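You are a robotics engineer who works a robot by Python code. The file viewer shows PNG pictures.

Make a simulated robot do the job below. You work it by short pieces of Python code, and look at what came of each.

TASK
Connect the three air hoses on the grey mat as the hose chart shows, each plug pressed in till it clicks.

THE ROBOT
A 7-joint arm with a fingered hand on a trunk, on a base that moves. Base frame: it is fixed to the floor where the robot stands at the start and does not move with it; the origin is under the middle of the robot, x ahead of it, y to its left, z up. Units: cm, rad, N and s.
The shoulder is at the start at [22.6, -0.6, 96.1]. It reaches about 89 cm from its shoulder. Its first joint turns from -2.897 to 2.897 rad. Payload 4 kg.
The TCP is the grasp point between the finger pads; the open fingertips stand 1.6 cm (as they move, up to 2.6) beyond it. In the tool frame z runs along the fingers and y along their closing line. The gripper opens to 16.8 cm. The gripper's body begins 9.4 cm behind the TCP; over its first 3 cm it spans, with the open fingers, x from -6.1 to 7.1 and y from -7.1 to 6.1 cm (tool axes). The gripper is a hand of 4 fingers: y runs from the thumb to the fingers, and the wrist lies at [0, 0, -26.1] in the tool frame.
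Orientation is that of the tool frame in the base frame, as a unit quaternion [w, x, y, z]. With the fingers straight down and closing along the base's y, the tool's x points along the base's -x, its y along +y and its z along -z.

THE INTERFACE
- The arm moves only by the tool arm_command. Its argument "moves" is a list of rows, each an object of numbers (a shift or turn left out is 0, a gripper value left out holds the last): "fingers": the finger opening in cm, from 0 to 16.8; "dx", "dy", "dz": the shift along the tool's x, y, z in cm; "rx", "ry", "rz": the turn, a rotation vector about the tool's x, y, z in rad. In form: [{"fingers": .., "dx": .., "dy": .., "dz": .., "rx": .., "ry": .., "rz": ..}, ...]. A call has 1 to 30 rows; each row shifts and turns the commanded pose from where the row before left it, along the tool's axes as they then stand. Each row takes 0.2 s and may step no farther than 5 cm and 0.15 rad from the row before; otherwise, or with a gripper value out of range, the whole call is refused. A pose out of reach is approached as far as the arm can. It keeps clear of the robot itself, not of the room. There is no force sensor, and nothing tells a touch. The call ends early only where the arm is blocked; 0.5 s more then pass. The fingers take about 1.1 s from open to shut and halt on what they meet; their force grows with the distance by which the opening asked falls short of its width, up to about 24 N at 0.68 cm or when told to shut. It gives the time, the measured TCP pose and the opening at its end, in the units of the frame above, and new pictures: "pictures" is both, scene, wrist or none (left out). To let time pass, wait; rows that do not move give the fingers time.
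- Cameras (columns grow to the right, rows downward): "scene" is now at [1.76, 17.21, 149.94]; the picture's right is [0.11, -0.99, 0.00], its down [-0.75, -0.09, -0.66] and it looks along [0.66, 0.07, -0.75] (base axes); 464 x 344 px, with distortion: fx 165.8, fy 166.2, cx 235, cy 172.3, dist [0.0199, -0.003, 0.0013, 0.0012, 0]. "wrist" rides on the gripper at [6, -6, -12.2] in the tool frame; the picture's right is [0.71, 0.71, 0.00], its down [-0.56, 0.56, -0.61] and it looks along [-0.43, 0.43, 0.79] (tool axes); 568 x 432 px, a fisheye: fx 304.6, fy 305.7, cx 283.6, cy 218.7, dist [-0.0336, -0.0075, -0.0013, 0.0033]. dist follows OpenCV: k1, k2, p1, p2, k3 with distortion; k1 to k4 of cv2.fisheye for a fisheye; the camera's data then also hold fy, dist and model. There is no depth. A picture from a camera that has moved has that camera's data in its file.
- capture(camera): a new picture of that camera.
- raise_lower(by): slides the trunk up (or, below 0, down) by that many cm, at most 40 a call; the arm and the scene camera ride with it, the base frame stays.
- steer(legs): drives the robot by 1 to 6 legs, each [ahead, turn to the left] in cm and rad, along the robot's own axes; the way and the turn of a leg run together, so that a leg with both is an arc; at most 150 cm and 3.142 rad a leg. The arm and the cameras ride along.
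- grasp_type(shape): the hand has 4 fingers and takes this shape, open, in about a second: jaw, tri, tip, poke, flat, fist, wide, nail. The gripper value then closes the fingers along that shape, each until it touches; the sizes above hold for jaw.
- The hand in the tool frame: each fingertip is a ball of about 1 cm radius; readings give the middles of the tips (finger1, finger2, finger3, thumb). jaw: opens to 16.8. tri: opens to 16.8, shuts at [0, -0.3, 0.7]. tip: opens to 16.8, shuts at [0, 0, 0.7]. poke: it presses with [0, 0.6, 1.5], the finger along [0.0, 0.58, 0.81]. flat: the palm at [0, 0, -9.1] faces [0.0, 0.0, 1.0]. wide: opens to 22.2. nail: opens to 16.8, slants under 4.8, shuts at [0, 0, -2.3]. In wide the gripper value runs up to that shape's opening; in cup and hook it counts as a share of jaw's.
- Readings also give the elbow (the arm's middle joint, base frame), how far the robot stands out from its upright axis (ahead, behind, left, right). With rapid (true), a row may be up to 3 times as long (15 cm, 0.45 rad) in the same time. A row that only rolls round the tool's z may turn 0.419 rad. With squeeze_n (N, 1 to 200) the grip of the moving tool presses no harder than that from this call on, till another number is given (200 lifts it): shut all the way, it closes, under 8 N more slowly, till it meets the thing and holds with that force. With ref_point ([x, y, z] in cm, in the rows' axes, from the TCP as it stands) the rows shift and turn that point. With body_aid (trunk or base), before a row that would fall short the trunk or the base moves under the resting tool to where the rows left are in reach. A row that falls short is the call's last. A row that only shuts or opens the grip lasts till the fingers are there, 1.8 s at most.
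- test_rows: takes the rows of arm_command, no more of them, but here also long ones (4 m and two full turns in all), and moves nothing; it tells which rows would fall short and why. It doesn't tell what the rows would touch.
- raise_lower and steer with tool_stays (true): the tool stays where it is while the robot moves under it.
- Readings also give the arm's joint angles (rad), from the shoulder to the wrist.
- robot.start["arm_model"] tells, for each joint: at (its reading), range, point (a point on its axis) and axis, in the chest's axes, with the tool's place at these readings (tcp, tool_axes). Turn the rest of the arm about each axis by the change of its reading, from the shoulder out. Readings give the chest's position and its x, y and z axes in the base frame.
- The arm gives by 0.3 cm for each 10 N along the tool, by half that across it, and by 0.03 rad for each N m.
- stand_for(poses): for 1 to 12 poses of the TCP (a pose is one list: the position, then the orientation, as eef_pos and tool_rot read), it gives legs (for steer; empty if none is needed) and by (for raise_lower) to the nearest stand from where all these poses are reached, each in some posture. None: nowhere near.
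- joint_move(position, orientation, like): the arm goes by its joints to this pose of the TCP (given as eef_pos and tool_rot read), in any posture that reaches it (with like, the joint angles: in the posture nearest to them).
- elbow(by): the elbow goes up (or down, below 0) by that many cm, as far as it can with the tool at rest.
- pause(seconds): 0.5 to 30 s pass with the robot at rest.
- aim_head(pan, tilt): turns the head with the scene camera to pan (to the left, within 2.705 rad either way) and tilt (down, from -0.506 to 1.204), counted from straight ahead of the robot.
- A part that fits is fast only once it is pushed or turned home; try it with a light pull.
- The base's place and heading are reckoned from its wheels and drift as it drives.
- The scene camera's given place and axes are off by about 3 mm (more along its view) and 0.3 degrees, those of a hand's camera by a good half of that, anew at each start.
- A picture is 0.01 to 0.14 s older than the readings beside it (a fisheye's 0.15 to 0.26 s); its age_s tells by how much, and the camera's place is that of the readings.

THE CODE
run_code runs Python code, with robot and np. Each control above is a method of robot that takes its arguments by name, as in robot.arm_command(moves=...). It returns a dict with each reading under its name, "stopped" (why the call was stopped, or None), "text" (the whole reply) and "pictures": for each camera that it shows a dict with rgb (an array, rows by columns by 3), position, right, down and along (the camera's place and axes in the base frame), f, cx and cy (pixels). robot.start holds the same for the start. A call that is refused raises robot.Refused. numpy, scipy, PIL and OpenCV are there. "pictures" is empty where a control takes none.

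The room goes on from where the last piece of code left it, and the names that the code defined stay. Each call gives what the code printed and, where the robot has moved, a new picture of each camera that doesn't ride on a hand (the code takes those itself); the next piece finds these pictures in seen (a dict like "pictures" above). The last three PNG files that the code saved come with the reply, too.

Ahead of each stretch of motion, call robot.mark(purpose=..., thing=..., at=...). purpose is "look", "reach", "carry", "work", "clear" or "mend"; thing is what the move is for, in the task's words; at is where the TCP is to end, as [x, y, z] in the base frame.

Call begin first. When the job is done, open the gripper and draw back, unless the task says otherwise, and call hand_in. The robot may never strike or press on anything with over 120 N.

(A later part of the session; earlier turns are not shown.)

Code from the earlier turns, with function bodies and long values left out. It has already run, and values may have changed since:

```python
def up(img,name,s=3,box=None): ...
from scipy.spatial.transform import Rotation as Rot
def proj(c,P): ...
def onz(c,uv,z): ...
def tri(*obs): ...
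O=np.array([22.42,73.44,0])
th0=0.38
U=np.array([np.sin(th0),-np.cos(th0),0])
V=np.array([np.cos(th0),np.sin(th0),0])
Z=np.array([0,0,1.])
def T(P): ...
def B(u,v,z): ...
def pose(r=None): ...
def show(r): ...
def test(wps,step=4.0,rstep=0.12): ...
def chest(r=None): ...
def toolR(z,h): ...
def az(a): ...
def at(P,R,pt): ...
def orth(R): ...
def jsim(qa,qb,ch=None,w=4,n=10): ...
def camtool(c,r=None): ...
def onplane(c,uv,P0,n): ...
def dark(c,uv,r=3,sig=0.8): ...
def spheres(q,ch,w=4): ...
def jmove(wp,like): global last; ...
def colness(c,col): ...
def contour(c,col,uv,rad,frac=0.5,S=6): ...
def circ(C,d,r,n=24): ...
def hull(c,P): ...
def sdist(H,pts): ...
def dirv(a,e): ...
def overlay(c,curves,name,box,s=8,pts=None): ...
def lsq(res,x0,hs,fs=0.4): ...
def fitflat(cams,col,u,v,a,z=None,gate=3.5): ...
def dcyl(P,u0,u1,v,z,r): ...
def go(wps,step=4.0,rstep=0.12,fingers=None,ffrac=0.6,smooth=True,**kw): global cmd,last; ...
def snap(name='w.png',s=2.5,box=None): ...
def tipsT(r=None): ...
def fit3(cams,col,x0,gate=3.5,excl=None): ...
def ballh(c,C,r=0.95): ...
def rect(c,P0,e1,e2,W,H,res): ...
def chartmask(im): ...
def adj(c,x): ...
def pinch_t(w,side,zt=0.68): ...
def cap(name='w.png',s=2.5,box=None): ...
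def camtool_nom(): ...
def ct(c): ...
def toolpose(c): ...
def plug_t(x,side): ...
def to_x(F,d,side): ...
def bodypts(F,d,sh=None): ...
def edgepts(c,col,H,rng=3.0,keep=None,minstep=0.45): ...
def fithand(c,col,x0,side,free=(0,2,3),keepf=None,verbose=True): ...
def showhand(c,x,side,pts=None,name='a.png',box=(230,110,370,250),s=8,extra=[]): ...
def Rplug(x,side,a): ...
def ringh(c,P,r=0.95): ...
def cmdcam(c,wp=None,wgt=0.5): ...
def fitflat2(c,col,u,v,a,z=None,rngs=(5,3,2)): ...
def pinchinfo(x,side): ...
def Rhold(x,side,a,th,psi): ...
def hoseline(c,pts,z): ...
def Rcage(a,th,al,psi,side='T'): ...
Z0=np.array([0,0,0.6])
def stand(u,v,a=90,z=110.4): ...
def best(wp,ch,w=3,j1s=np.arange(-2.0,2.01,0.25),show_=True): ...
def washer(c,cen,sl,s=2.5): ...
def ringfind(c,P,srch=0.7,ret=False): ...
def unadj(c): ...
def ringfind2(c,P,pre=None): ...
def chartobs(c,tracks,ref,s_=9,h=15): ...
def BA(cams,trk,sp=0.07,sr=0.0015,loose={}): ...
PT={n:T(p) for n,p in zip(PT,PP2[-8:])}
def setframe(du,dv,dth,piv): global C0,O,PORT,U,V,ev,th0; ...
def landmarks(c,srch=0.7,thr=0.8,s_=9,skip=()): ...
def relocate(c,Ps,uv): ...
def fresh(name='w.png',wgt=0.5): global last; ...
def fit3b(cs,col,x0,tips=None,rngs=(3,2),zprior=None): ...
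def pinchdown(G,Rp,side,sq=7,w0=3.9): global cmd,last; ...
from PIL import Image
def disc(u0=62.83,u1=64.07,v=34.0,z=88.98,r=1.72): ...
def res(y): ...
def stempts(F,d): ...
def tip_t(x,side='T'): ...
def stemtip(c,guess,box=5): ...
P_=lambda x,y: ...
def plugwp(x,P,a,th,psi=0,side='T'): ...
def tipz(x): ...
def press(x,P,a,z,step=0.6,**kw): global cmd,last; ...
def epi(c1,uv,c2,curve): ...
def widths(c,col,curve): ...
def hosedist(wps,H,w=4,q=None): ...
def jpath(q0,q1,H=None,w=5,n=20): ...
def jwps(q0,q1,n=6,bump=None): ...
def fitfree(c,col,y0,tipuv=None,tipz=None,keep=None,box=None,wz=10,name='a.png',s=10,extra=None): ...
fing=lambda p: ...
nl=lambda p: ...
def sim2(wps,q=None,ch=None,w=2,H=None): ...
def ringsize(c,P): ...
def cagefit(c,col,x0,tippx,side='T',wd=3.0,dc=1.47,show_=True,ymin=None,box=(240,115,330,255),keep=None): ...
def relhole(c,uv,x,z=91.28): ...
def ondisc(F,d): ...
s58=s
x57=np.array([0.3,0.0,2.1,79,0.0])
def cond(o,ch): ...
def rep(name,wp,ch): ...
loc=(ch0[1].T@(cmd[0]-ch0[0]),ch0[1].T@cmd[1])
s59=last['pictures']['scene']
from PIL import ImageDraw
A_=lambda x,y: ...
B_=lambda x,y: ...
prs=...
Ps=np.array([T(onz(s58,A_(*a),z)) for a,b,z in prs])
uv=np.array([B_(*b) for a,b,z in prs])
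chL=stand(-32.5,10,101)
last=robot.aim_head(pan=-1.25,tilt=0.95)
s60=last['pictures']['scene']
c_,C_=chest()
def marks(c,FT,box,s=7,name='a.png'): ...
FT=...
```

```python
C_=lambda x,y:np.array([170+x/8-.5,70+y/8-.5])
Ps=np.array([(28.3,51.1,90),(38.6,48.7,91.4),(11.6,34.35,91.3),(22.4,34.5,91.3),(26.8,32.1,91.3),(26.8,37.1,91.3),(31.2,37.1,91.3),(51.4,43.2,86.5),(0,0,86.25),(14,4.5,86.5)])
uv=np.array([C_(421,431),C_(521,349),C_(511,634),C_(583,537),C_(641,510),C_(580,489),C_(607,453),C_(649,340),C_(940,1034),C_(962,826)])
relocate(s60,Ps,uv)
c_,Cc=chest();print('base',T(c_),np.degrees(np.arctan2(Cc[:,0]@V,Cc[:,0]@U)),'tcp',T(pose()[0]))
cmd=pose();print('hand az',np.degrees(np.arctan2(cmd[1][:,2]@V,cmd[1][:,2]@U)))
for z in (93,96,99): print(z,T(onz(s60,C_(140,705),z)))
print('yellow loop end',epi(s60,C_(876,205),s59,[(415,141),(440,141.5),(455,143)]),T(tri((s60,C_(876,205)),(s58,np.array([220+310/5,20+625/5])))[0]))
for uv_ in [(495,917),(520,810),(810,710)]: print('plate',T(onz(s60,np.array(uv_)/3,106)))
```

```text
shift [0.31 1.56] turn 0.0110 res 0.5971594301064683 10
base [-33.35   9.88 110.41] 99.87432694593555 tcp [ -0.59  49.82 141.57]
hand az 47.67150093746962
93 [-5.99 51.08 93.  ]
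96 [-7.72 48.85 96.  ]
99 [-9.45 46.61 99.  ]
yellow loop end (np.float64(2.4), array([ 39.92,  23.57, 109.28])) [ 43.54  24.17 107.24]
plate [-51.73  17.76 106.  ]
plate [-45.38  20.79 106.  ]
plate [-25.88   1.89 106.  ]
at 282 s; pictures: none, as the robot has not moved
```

```python
YL=[(31.2,32.1,91.3),(31.2,32.1,97),(32.5,32,102),(36,30.5,106.5),(41,26,108.5),(44,24,107),(45,28,105),(43.5,33,100),(43.3,34.4,95)]
down=[at(B(1,46,126),Rcage(35,10,80,0),Z0),at(B(3,43.5,111),Rcage(22,42,80,0),Z0),at(B(14,38.5,103),Rcage(14,72,80,0),Z0),plugwp(x57,B(22.4,34.5,93.6),12,90)]
q2=sim2(down+[plugwp(x57,B(22.4,34.5,87.5),12,90)],H=[YL]);print(test(down))
```

```text
[  0.5  45.7 126.2] q [ 0.79 -0.07 -1.1   2.45  0.47  0.55  2.25] err 0.01 marg 0.12 sv 7.3 dq 0.04 [(15.0, 'wall', 'dist'), (20.9, 'table', 'link1'), (21.8, 'reg', 'link1')]
[  2.7  43.4 111.5] q [ 0.9  -0.07 -0.7   2.43  0.45  0.77  2.47] err 0.01 marg 0.12 sv 7.9 dq 0.05 [(17.8, 'wall', 'prox'), (18.0, 'reg', 'dist'), (21.2, 'chart1', 'prox')]
[ 13.9  38.5 103.6] q [ 1.29 -0.01  0.06  1.88  0.06  1.06  2.52] err 0.00 marg 0.16 sv 9.7 dq 0.08 [(11.1, 'reg', 'dist'), (12.4, 'valve', 'dist'), (13.1, 'chart1', 'prox')]
[22.5 34.5 98.6] q [ 1.39  0.09  0.7   1.13 -0.16  1.5   2.57] err 0.01 marg 0.43 sv 2.5 dq 0.16 [(2.7, 'hose', 'prox'), (6.2, 'valve', 'dist'), (8.6, 'reg', 'dist')]
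[22.5 34.5 92.5] q [ 1.41  0.04  0.76  1.24 -0.07  1.33  2.5 ] err 0.02 marg 0.45 sv 3.1 dq 0.05 [(0.1, 'valve', 'dist'), (1.5, 'hose', 'prox'), (5.3, 'reg', 'dist')]
18 every row is in reach
fingertips at the last pose, as now bent (base frame): [[62.6, 68.5, 98.1], [61.5, 70.0, 98.6], [63.1, 71.4, 98.5], [64.3, 69.6, 98.1]]
None
at 285 s; pictures: scene
```

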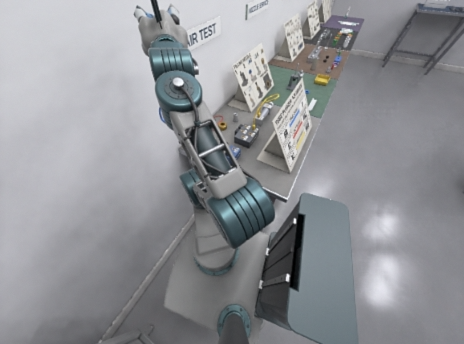

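```python
x57=np.array([0.2,0.0,2.1,82,0.0])
down=[at(B(1,46,126),Rcage(35,10,80,0),Z0),at(B(3,43.5,110),Rcage(24,42,80,0),Z0),at(B(14,38.5,101.5),Rcage(18,72,80,0),Z0),plugwp(x57,B(22.4,34.5,93.2),17,88)]
robot.mark(purpose='carry',thing='blue hose, plug to valve P',at=[float(x) for x in down[-1][0]])
go(down,step=3.5,rstep=0.11,squeeze_n=22)
c61=fresh('w.png');print(last['fingertips'])
up(c61['rgb'],'b.png',8,(230,95,340,245))
```

```text
t 289.7 stopped None tcp [62.75 69.95 98.24] T [22.32 34.35 98.24] w 2.37 q [1.396, 0.044, 0.588, 1.321, -0.01, 1.335, 2.372] elbowT [ -2.2   26.68 130.27] trunk [-58.8, 0.2]
  errT [-0.   -0.12  0.08] [-1. -2.  2.] tips [[1.31, 0.0, 0.25], [-0.01, 1.44, 0.33], [-1.67, -0.03, 0.41], [-0.04, -1.54, 0.23]]
[[1.31, 0.0, 0.25], [-0.01, 1.44, 0.33], [-1.67, -0.03, 0.41], [-0.02, -1.5, 0.38]]
at 291 s; pictures: scene, w.png, b.png
```

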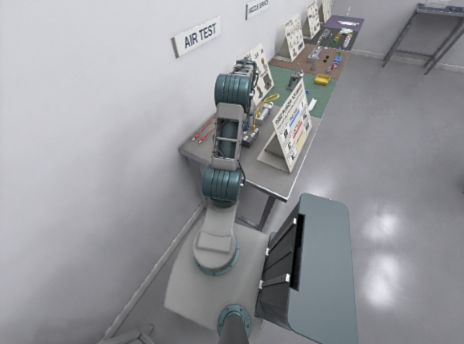

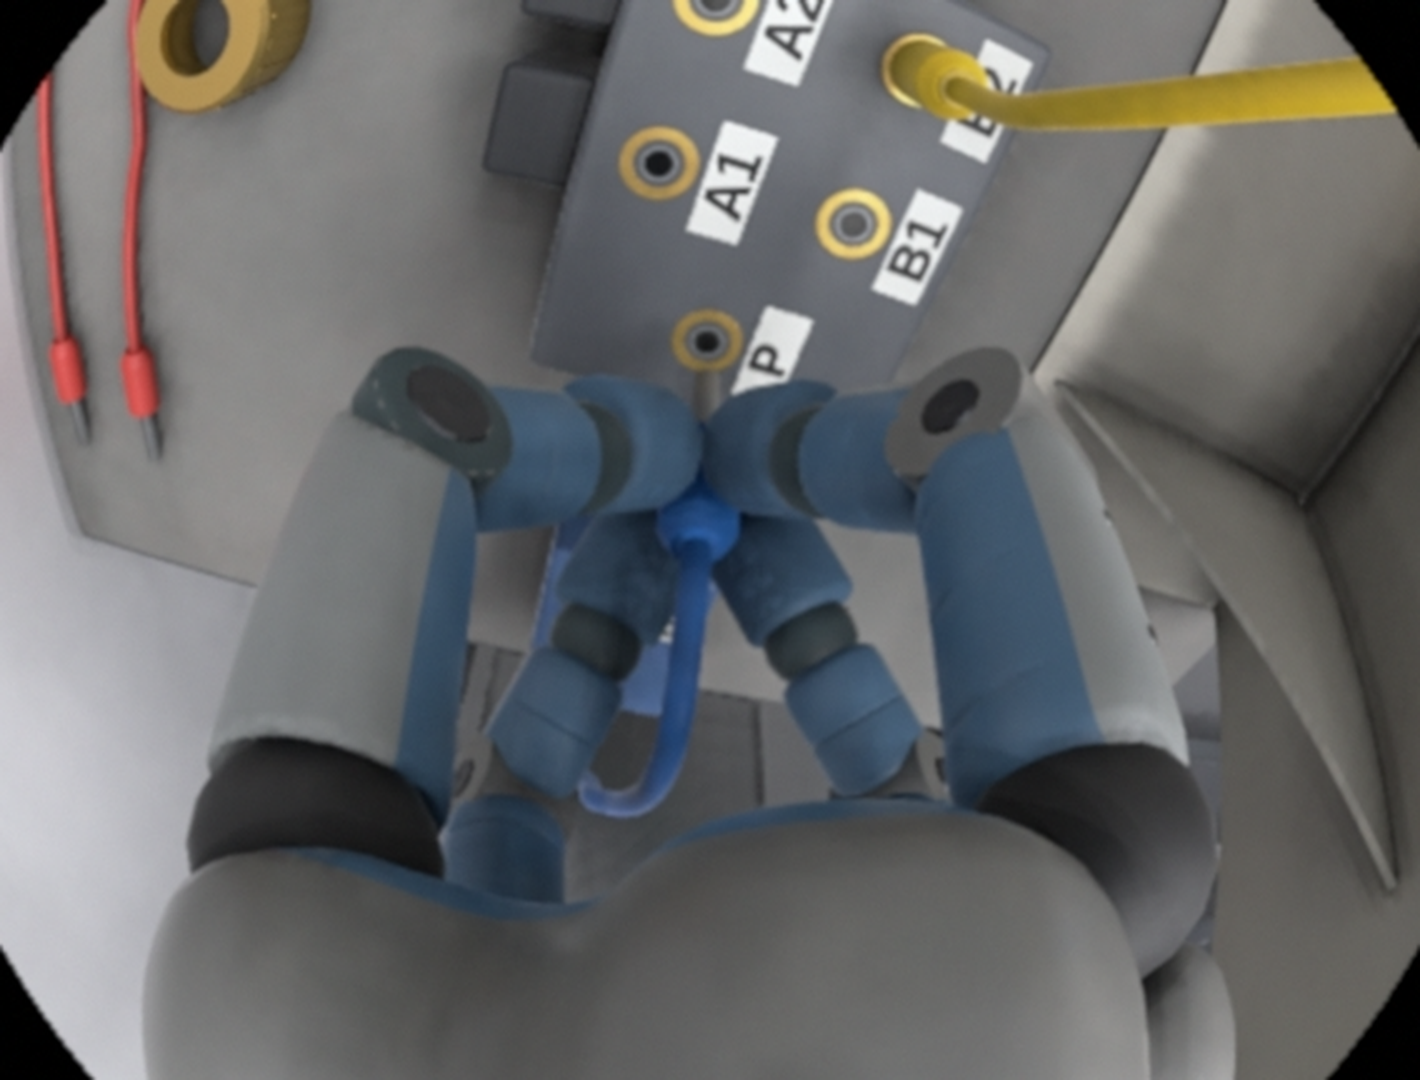

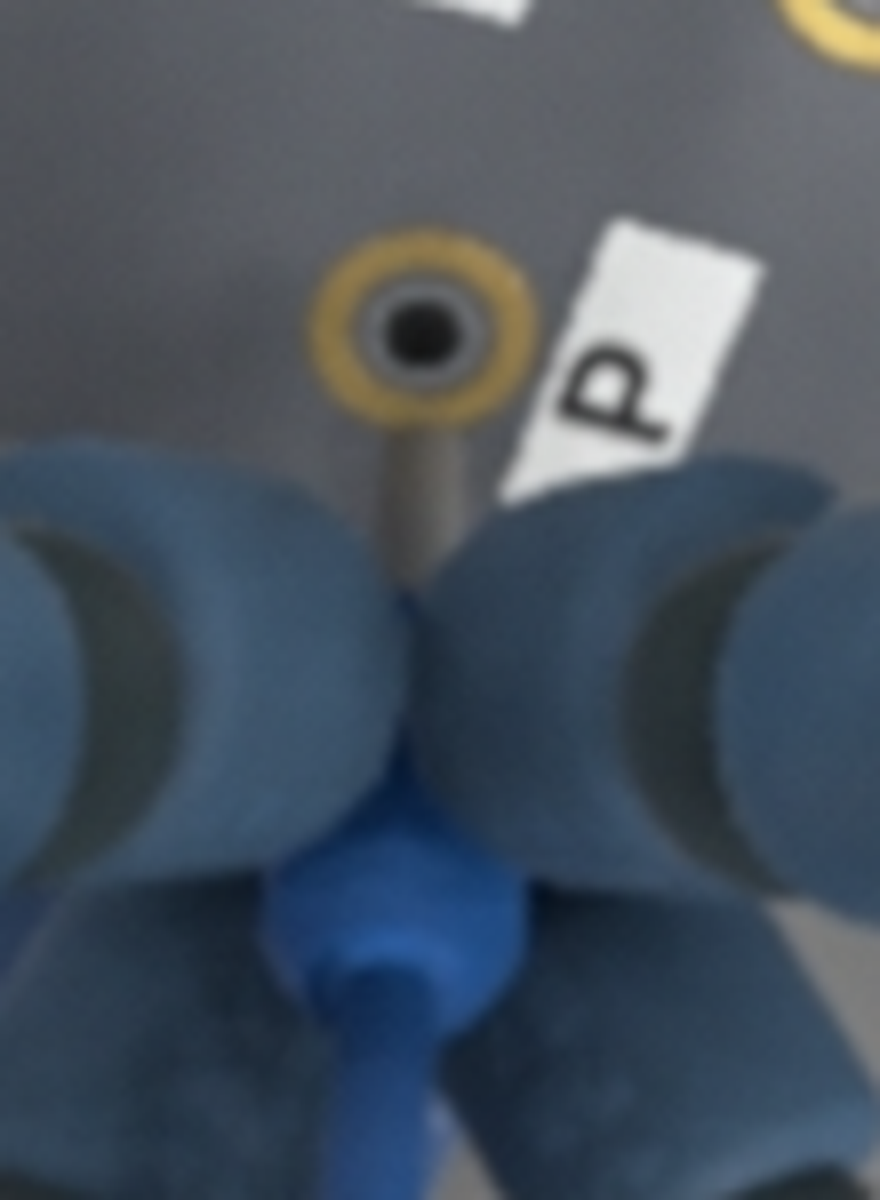

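```python
for n,p_ in dict(P=(22.35,34.53),B1=(26.8,32.1),A1=(26.8,37.15),A2=(31.22,37.14),B2=(31.2,32.1),AIR=(11.65,34.45)).items(): PT[n]=np.array([*p_,91.3])
Ps=[];uv=[]
for n in ['P','A1','B1']:
    f=ringfind(c61,B(*PT[n]),1.0);print(n,f,ringsize(c61,onz(c61,f[0],91.3))[0]);Ps.append(PT[n]);uv.append(f[0])
relocate(c61,np.array(Ps),np.array(uv));uvP=uv[0]
im=c61['rgb'][125:175,262:304].astype(float);im=np.clip((im-40)*2.2,0,255).astype(np.uint8);Image.fromarray(im).resize((42*20,50*20),Image.BICUBIC).save('b.png')
g=c61['rgb'].astype(float);print(np.round(g[140:153,281:285].mean(1)))
x61=cagefit(c61,'b',x57,(282.6,146.3),dc=1.42,ymin=203,box=(240,120,330,245),wd=5)
relhole(c61,uvP,x61,91.3)
```

```text
P (array([282.32, 135.97]), 0.9808191657066345, array([ 0.14, -0.12])) [ 0.78 -0.01 -0.01]
A1 (array([262.96,  64.72]), 0.989652693271637, array([ 0.14, -0.18])) [ 0.78 -0.01 -0.01]
B1 (array([340.81,  89.15]), 0.9712006449699402, array([ 0.07, -0.16])) [ 0.78 -0.01 -0.01]
shift [ 0.11 -0.15] turn -0.0125 res 0.18710520910379203 3
[[ 51.  53.  55.]
 [ 82.  84.  86.]
 [ 94.  94.  94.]
 [ 92.  89.  83.]
 [101.  92.  74.]
 [113. 100.  70.]
 [117. 102.  70.]
 [107.  95.  68.]
 [ 94.  85.  69.]
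 [ 86.  81.  72.]
 [ 84.  82.  76.]
 [ 85.  82.  78.]
 [ 85.  83.  79.]]
x [ 0.19 -0.04  2.03 80.32  2.05 -0.58  1.47] dist [1.45 1.44 1.52 1.49] behind front [1.59 1.84 1.86 1.52] tip [ 0.51 -0.43  4.83] res 0.10523273935672431
tip [22.54 34.55 93.29] hole [22.37 34.53 91.3 ] diff [-0.17 -0.02 -1.99]
at 291 s; pictures: b.png, a.png
```

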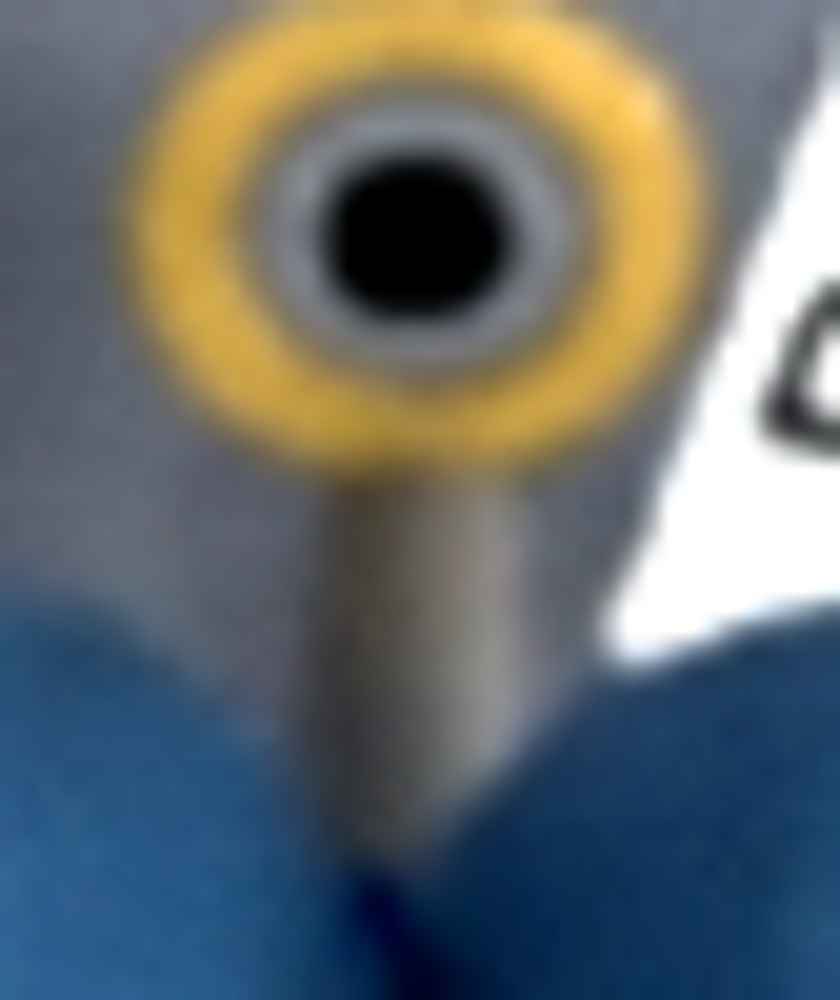

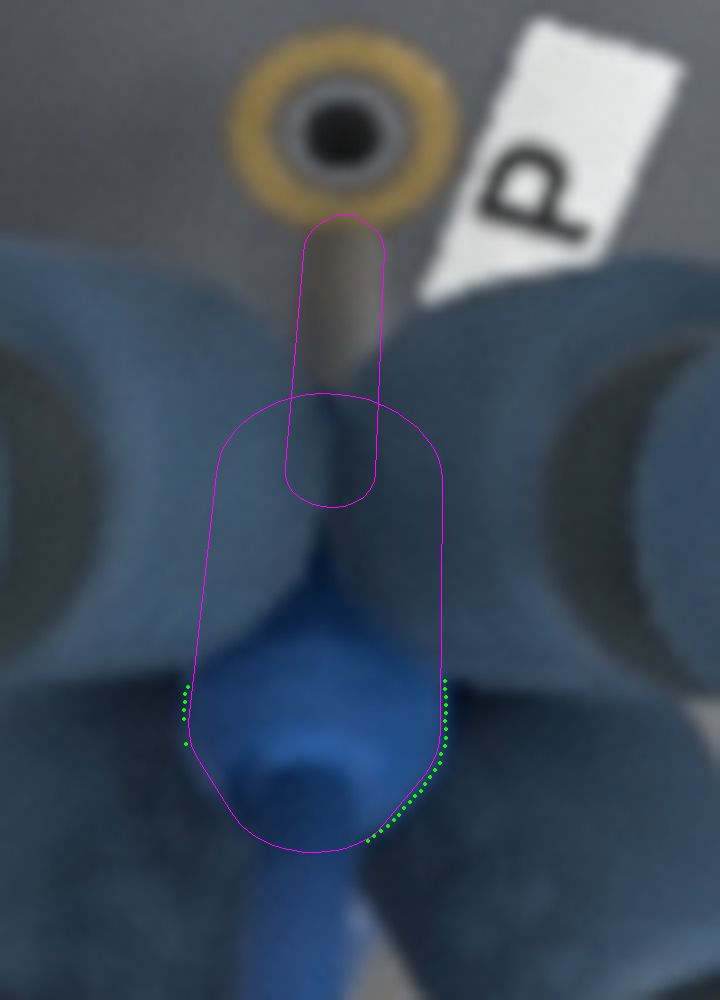

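```python
def leanaz(x,R=None):
    R=cmd[1] if R is None else R;F,d=plug_t(x,'T');dw=R@d;rv=np.cross(dw,-Z);R2=Rot.from_rotvec(rv/np.linalg.norm(rv)*np.arccos(-dw[2])).as_matrix()@R
    z=-R2[:,2];return np.degrees(np.arctan2(z@V,z@U))
aP=leanaz(x61);print(aP)
wp=plugwp(x61,B(22.36,34.53,91.75),aP,90)
sim2([wp,plugwp(x61,B(22.36,34.53,87.3),aP,90)])
go([wp],step=1.0,rstep=0.04)
c62=fresh('w.png')
up(c62['rgb'],'b.png',12,(248,115,318,175))
f62=ringfind(c62,B(*PT['P']),0.7);print(f62)
dd=relhole(c62,f62[0],x61,91.3)
```

```text
5.794958117106441
[22.5 34.5 96.6] q [ 1.39  0.1   0.7   1.21 -0.17  1.41  2.48] err 0.01 marg 0.52 sv 4.3 dq 0.09 [(4.3, 'valve', 'dist'), (7.3, 'reg', 'dist'), (9.2, 'chart1', 'palm')]
[22.5 34.5 92.2] q [ 1.4   0.08  0.75  1.28 -0.11  1.28  2.43] err 0.01 marg 0.54 sv 4.9 dq 0.04 [(-0.2, 'valve', 'dist'), (5.0, 'reg', 'dist'), (5.0, 'table', 'dist')]
t 295.1 stopped None tcp [62.7  69.56 96.85] T [22.55 34.26 96.85] w 2.33 q [1.388, 0.106, 0.695, 1.204, -0.176, 1.41, 2.478] elbowT [  0.14  25.9  128.35] trunk [-58.8, 0.2]
  errT [ 0.   -0.21  0.22] [ 1. -0.  3.] tips [[1.31, 0.0, 0.25], [0.05, 1.46, 0.3], [-1.67, -0.03, 0.41], [-0.02, -1.5, 0.38]]
(array([281.06, 144.21]), 0.8910706043243408, array([ 0.08, -0.06]))
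tip [22.43 34.34 91.75] hole [22.43 34.47 91.3 ] diff [ 0.01  0.13 -0.45]
at 296 s; pictures: scene, w.png, b.png
```

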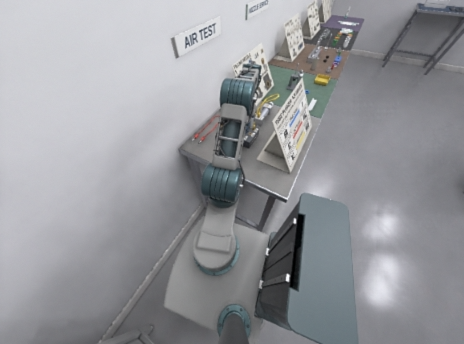

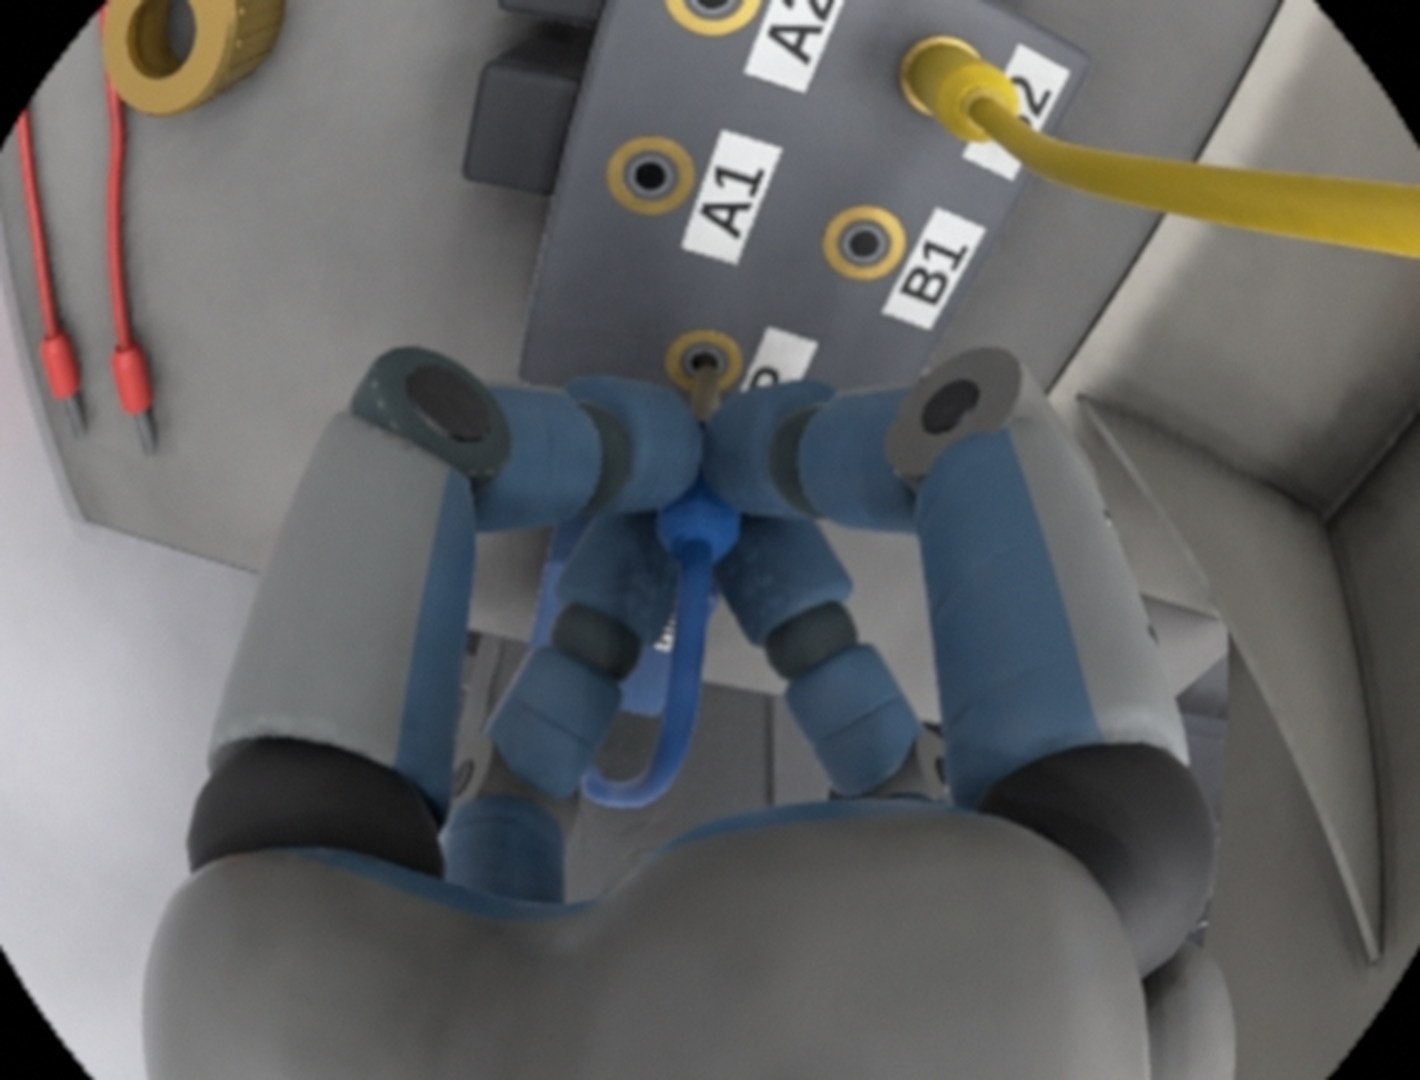

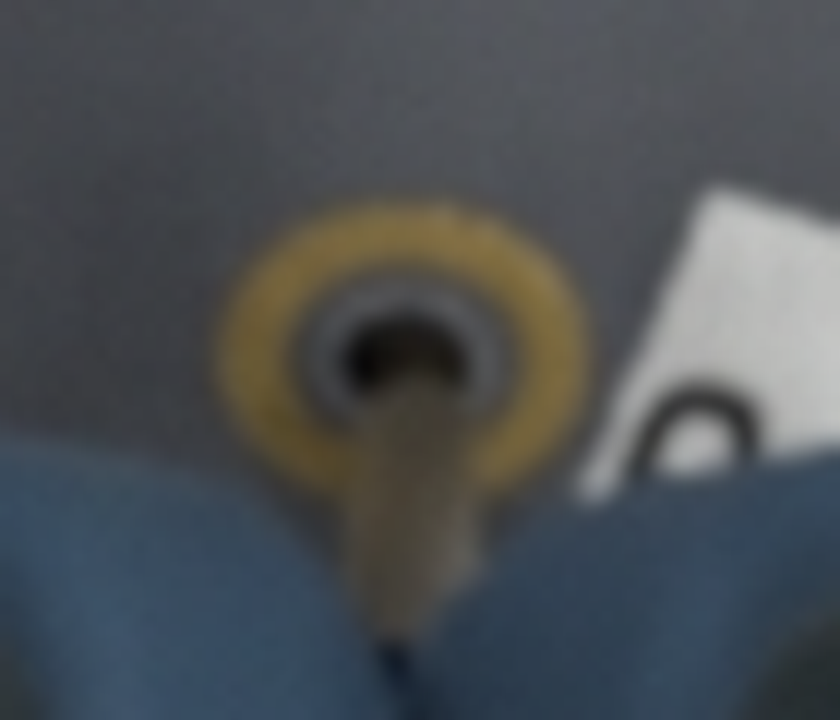

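```python
Pi=(22.37,34.61)
robot.mark(purpose='work',thing='blue hose, plug into valve P',at=[float(x) for x in plugwp(x61,B(*Pi,88.4),aP,90)[0]])
e=press(x61,Pi,aP,89.9,squeeze_n=24)
if e[2]<0.65:
    Pi=(Pi[0]+0.6*(e[0]-0.0),Pi[1]+0.6*(e[1]+0.15))
    e=press(x61,Pi,aP,87.25,step=0.6)
c63=fresh('w.png');print(tipz(x61),last['fingertips'])
up(c63['rgb'],'b.png',8,(230,95,340,245))
```

```text
z 89.9 tip [22.41 34.53 90.25] err [ 0.04 -0.1   0.35] [ 1. -3. -0.] None [[1.31, 0.0, 0.25], [0.04, 1.41, 0.22], [-1.54, -0.04, 0.4], [-0.02, -1.44, 0.38]]
z 87.25 tip [22.3  34.5  88.39] err [-0.13 -0.16  1.14] [-5. -6.  4.] None [[1.2, -0.02, 0.28], [0.04, 1.41, 0.22], [-1.64, -0.02, 0.45], [-0.02, -1.44, 0.38]]
[22.28 34.51 88.39] [[1.2, -0.02, 0.28], [0.04, 1.41, 0.22], [-1.53, 0.02, 0.38], [-0.02, -1.44, 0.38]]
at 300 s; pictures: scene, w.png, b.png
```

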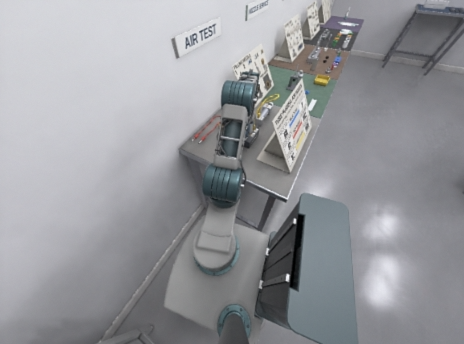

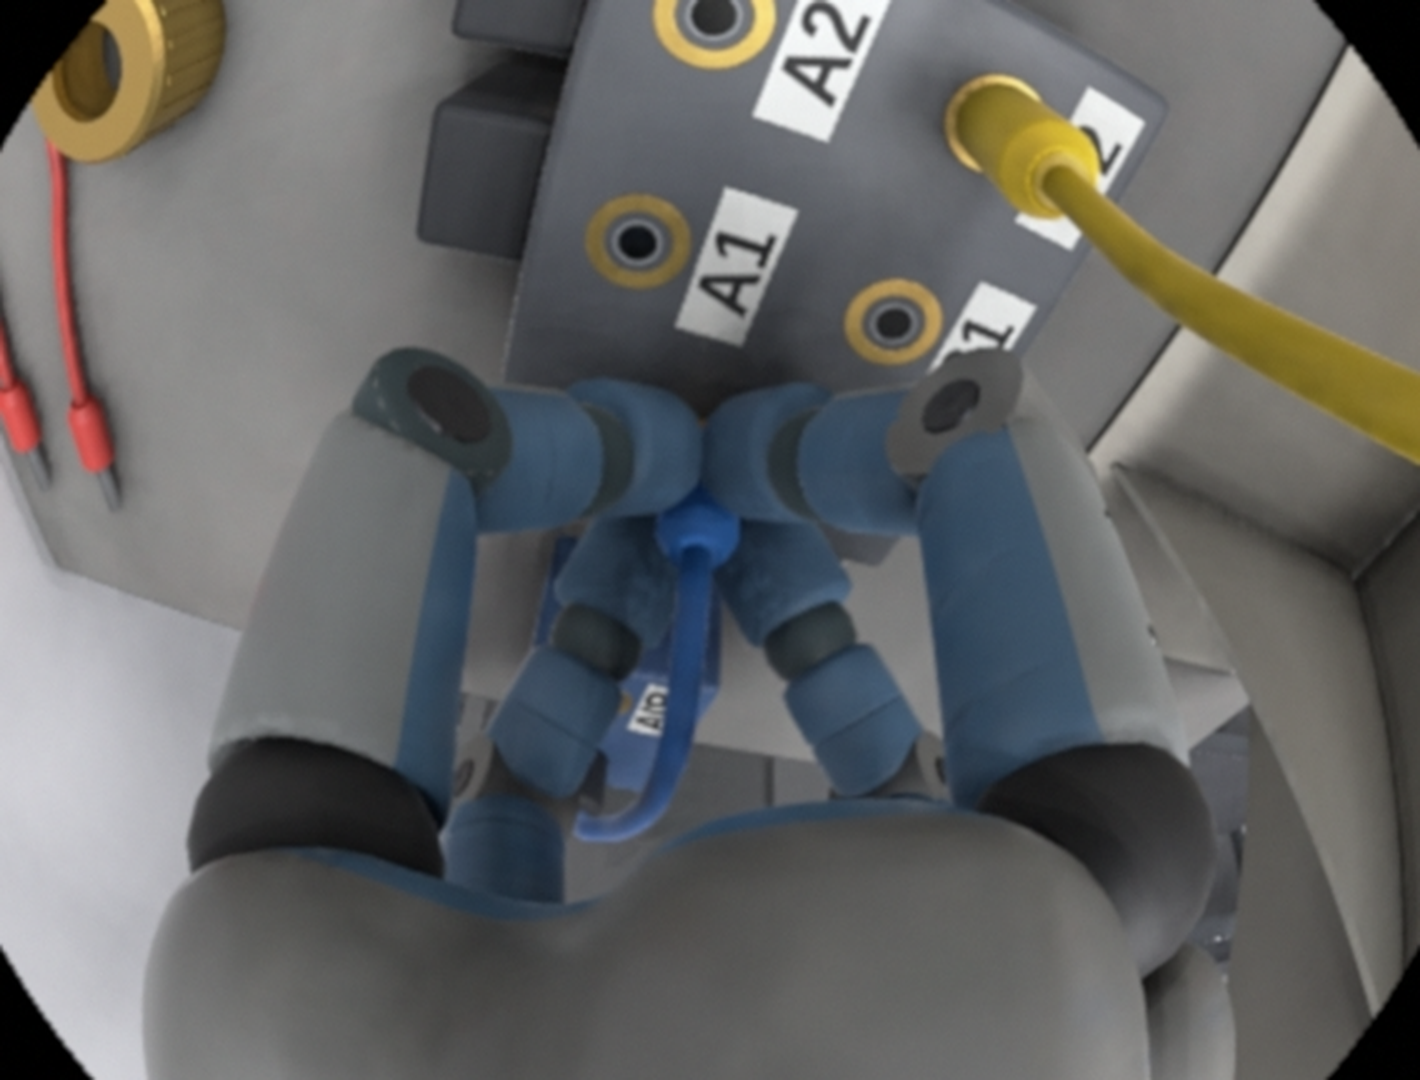

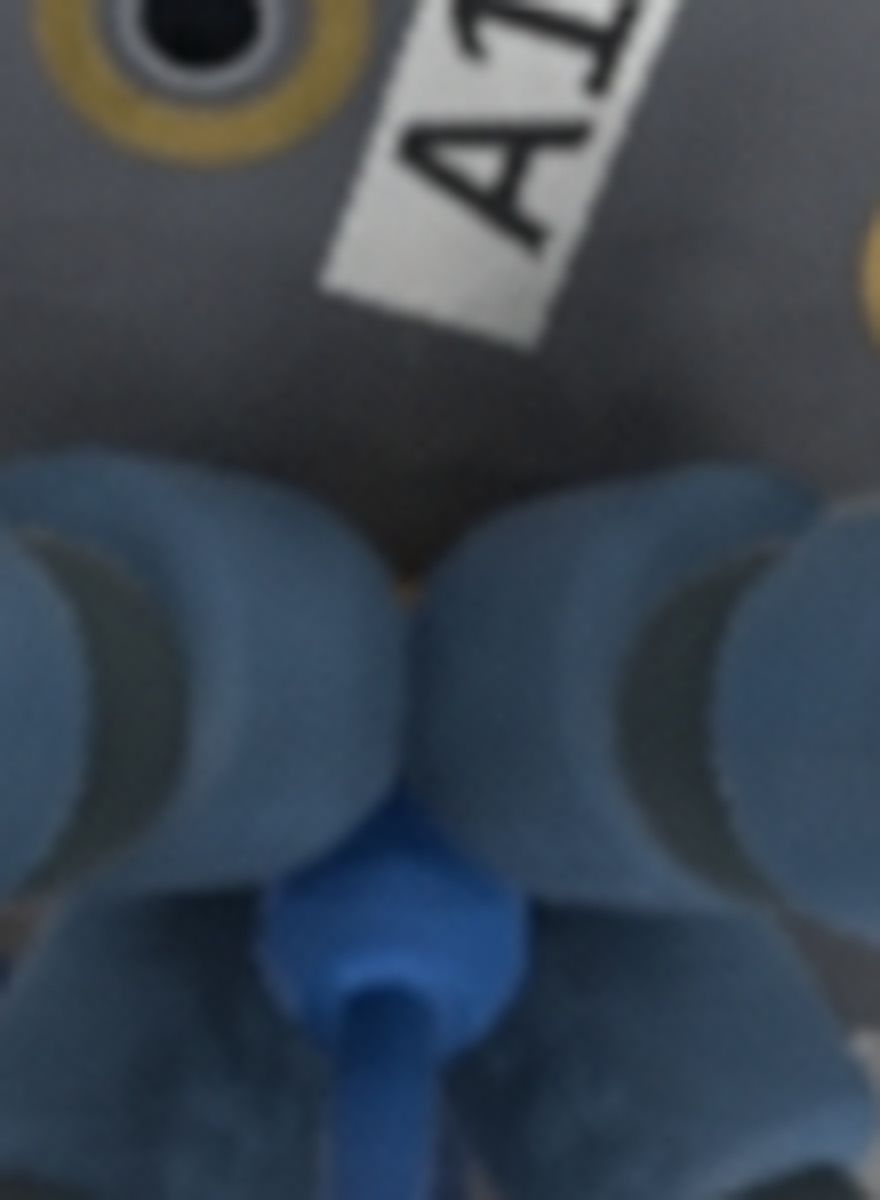

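```python
Pi=(22.36,34.62)
e=press(x61,Pi,aP,89.15,step=0.65)
c64=fresh('w.png');print(tipz(x61),last['fingertips'])
up(c64['rgb'],'b.png',8,(230,95,340,245))
for c_ in (c63,c64): print(ringfind(c_,B(*PT['A1']),0.7)[0],ringfind(c_,B(*PT['B1']),0.7)[0])
s=seen['scene'];up(s['rgb'],'s.png',8,(160,90,300,220))
```

```text
z 89.15 tip [22.46 34.63 88.74] err [ 0.12  0.01 -0.41] [ 2.  1. -0.] None [[1.33, -0.02, 0.26], [0.04, 1.41, 0.22], [-1.68, 0.08, 0.41], [-0.02, -1.44, 0.38]]
[22.46 34.63 88.76] [[1.33, -0.02, 0.26], [0.0, 1.41, 0.45], [-1.68, 0.08, 0.41], [-0.02, -1.44, 0.38]]
[254.43  96.21] [356.91 128.6 ]
[255.41  93.79] [356.57 125.53]
at 302 s; pictures: scene, w.png, b.png, s.png
```

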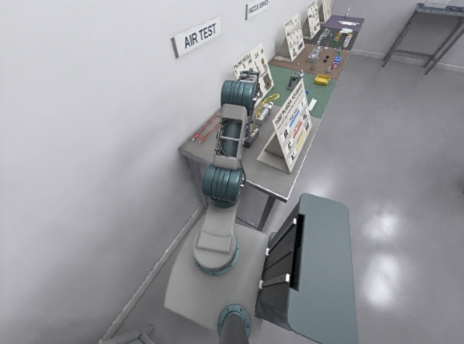

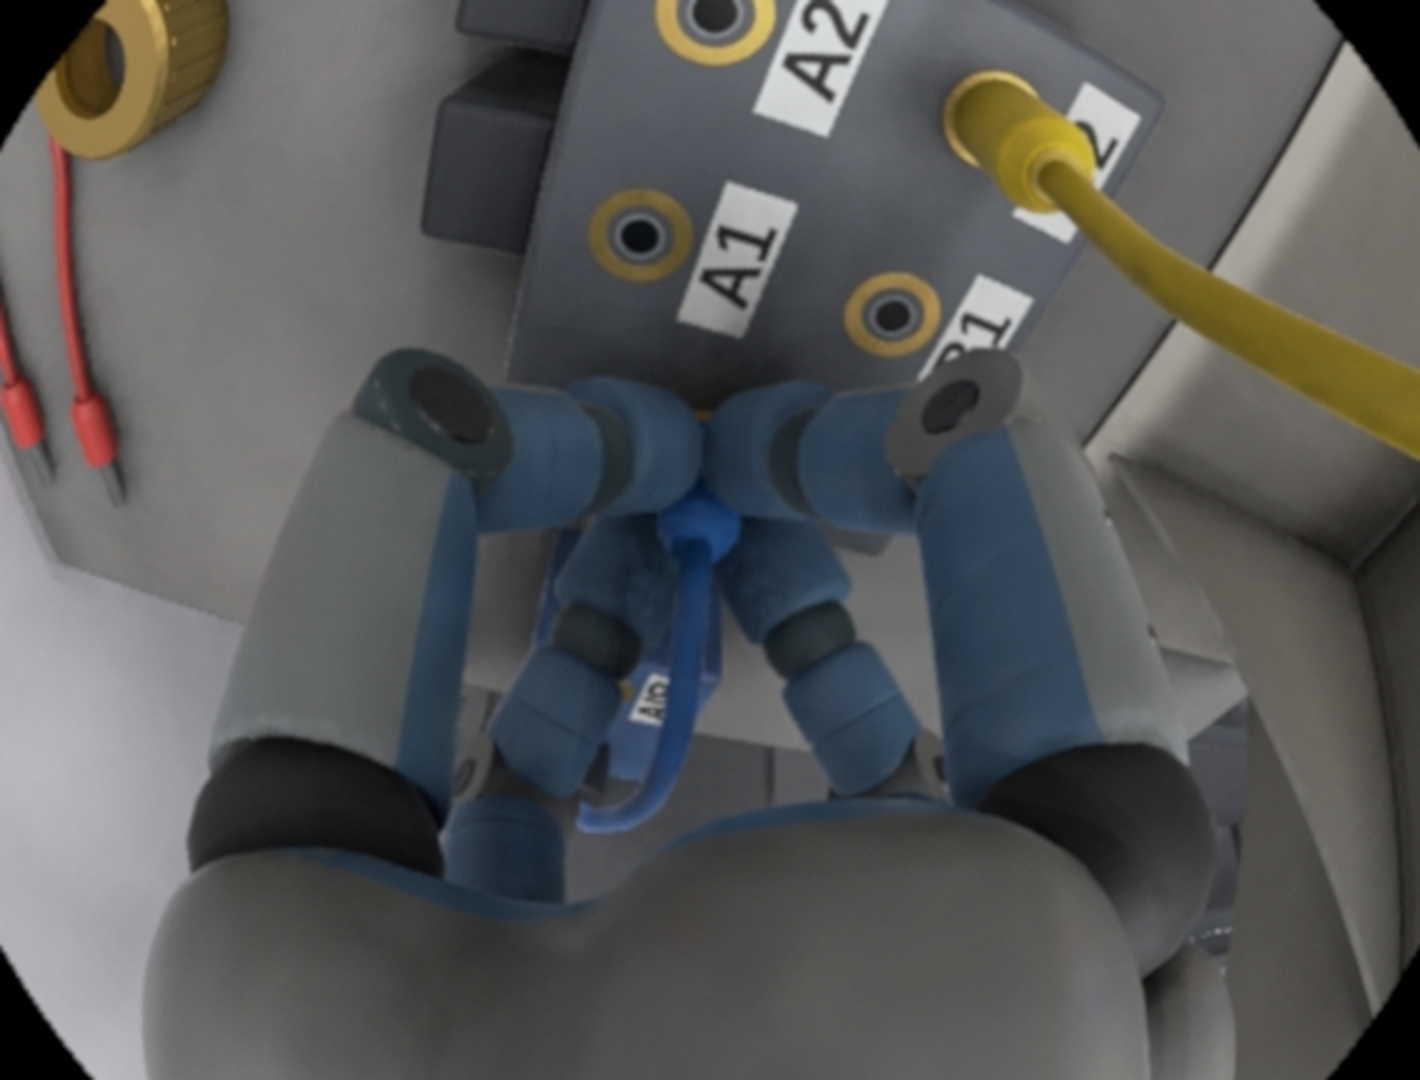

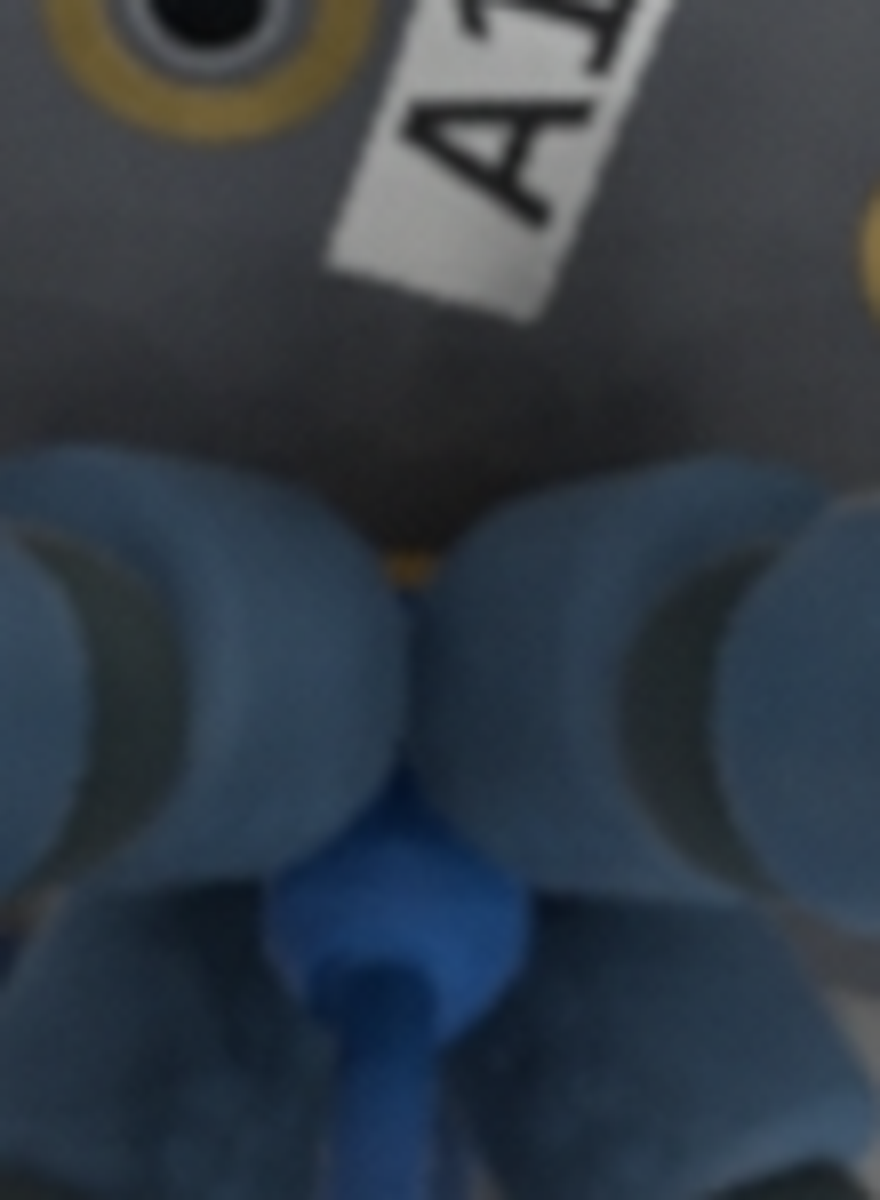

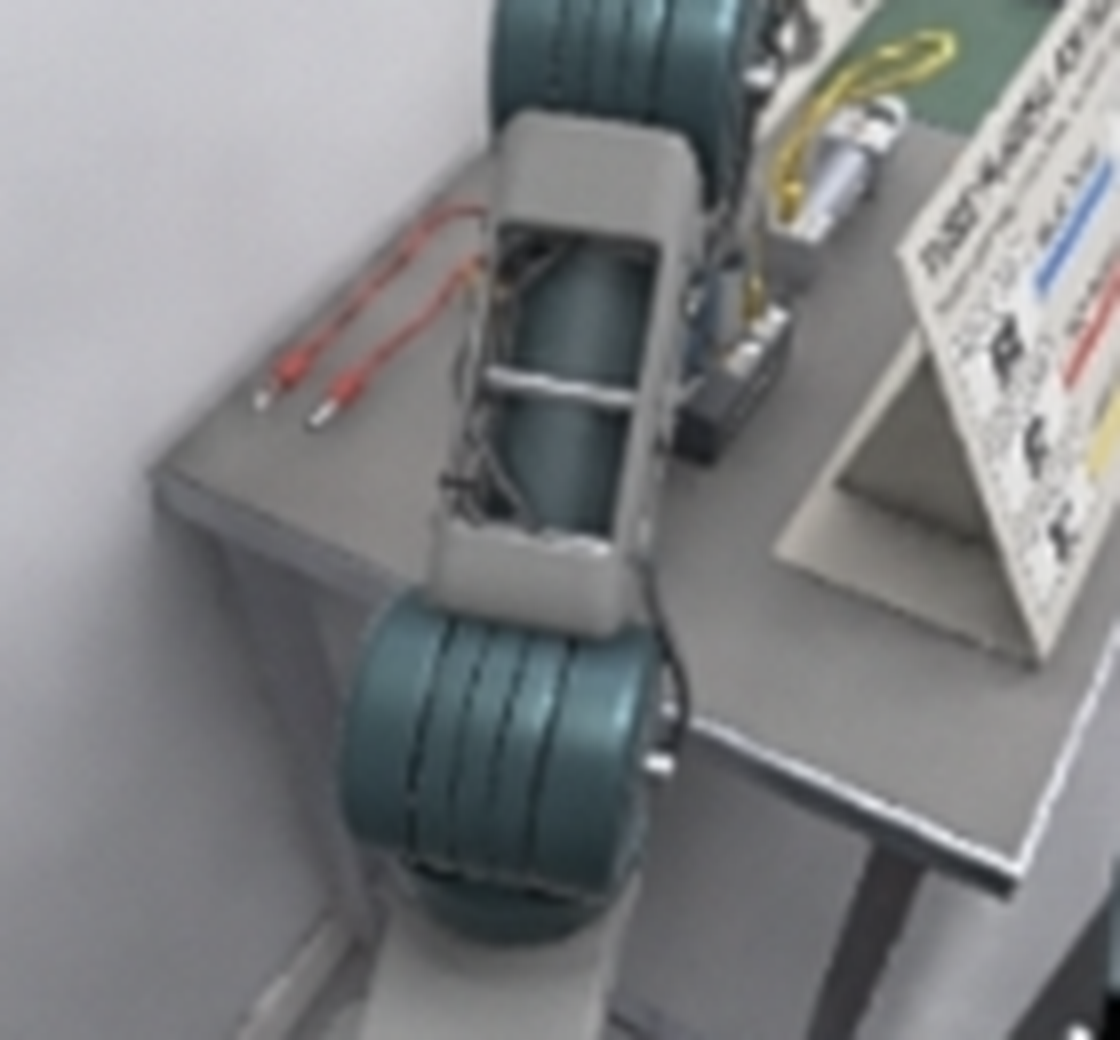

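```python
p0,R0=cmd
BL=[(22.35,34.5,91.3),(22.3,34.5,96),(20,34.5,100.5),(14,35,102),(8,36,99),(3,38,92),(-1,39,86),(-2,39,68)]
wps=[(p0+0.5*Z,R0),(p0+4.5*Z+0.8*U,Rot.from_rotvec(-0.1*V).as_matrix()@R0),at(B(21,38,107),toolR(dirv(15,-66),az(35)),Z0),at(B(5,45,107),toolR(dirv(25,-66),az(125)),Z0),at(B(-8,44,102),toolR(dirv(30,-62),az(185)),Z0),at(B(-9,37,88),Rcage(215,90,60,0),Z0),at(B(-2,39,70),Rcage(215,90,60,0),Z0)]
q=sim2(wps,w=6,H=[YL,BL[:-1]])
```

```text
[22.5 34.6 94.5] q [ 1.4   0.07  0.72  1.25 -0.13  1.34  2.45] err 0.01 marg 0.55 sv 5.9 dq 0.02 [(0.6, 'hose', 'prox'), (1.9, 'valve', 'dist'), (5.0, 'reg', 'dist')]
[23.3 34.6 98.5] q [ 1.41  0.04  0.6   1.3  -0.02  1.32  2.38] err 0.01 marg 0.56 sv 6.0 dq 0.04 [(0.7, 'hose', 'prox'), (2.7, 'valve', 'dist'), (5.5, 'reg', 'dist')]
[ 20.8  37.9 107.5] q [ 1.36 -0.06  0.02  1.86  0.12  0.84  2.07] err 0.00 marg 0.65 sv 7.0 dq 0.07 [(1.0, 'hose', 'dist'), (6.9, 'valve', 'dist'), (8.4, 'reg', 'dist')]
[  4.8  44.9 107.5] q [ 1.21 -0.38 -0.35  2.23  0.3   0.87  0.85] err 0.01 marg 0.34 sv 10.7 dq 0.05 [(4.3, 'hose', 'dist'), (9.7, 'chart1', 'prox'), (13.3, 'reg', 'dist')]
[ -8.2  43.9 102.5] q [ 1.4  -1.53 -0.49  2.57  0.73  0.81  0.46] err 0.02 marg 0.00 sv 7.8 dq 0.21 [(8.7, 'hose', 'dist'), (12.9, 'reg', 'dist'), (13.7, 'wall', 'cam')]
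[-9.2 36.8 88.5] q [ 2.29 -2.26  0.2   2.56  0.47  0.12  0.2 ] err 0.02 marg 0.00 sv 8.3 dq 0.12 [(5.7, 'hose', 'dist'), (5.8, 'table', 'dist'), (7.1, 'reg', 'dist')]
[-2.2 38.8 70.5] q [ 2.25 -1.91  1.02  2.23  0.42 -0.45  0.14] err 0.02 marg 0.01 sv 7.9 dq 0.09 [(-1.4, 'table', 'prox'), (2.2, 'hose', 'dist'), (3.1, 'reg', 'prox')]
at 302 s; pictures: none, as the robot has not moved
```

```python
wps=[(p0+0.5*Z,R0),(p0+4.5*Z+0.8*U,Rot.from_rotvec(-0.1*V).as_matrix()@R0),at(B(21,38,107),toolR(dirv(15,-66),az(35)),Z0),at(B(6,47,106),toolR(dirv(30,-70),az(120)),Z0),at(B(-1,49,102),toolR(dirv(35,-76),az(160)),Z0)]
q=sim2(wps[1:],w=7,H=[YL,BL[:-1]])
robot.mark(purpose='clear',thing='blue hose, plug in P',at=[float(x) for x in wps[-1][0]])
last=robot.arm_command(moves=[dict(dz=0.4,fingers=4.2)],squeeze_n=200);cmd=(p0+0.4*R0[:,2],R0)
go(wps,step=3.5,rstep=0.13,fingers=7,ffrac=0.25)
c65=fresh('w.png')
```

```text
[23.3 34.6 98.5] q [ 1.41  0.04  0.6   1.3  -0.02  1.32  2.38] err 0.01 marg 0.57 sv 6.4 dq 0.05 [(0.4, 'hose', 'prox'), (1.8, 'valve', 'dist'), (4.7, 'reg', 'dist')]
[ 20.8  37.9 107.5] q [ 1.36 -0.06  0.02  1.86  0.12  0.84  2.07] err 0.00 marg 0.65 sv 7.0 dq 0.07 [(1.2, 'hose', 'dist'), (6.9, 'valve', 'dist'), (8.2, 'reg', 'dist')]
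[  5.8  46.9 106.6] q [ 1.24 -0.36 -0.21  2.12  0.19  0.9   0.96] err 0.01 marg 0.45 sv 10.7 dq 0.05 [(4.3, 'hose', 'dist'), (9.5, 'chart1', 'prox'), (11.2, 'wall', 'cam')]
[ -1.1  48.9 102.6] q [ 1.21 -0.51 -0.21  2.22  0.17  0.9   0.49] err 0.01 marg 0.34 sv 11.7 dq 0.04 [(8.5, 'hose', 'dist'), (10.5, 'wall', 'prox'), (11.8, 'reg', 'dist')]
t 307.7 stopped None tcp [ 66.61  96.86 102.65] T [ -0.9   48.78 102.65] w 6.94 q [1.216, -0.511, -0.206, 2.22, 0.168, 0.897, 0.483] elbowT [-20.94  22.31 137.06] trunk [-58.8, 0.2]
  errT [ 0.21 -0.14  0.07] [-3. -2.  2.] tips [[4.49, 0.03, 0.68], [-0.04, 4.4, 0.67], [-4.44, 0.0, 0.71], [0.02, -4.32, 0.77]]
at 308 s; pictures: scene, w.png
```

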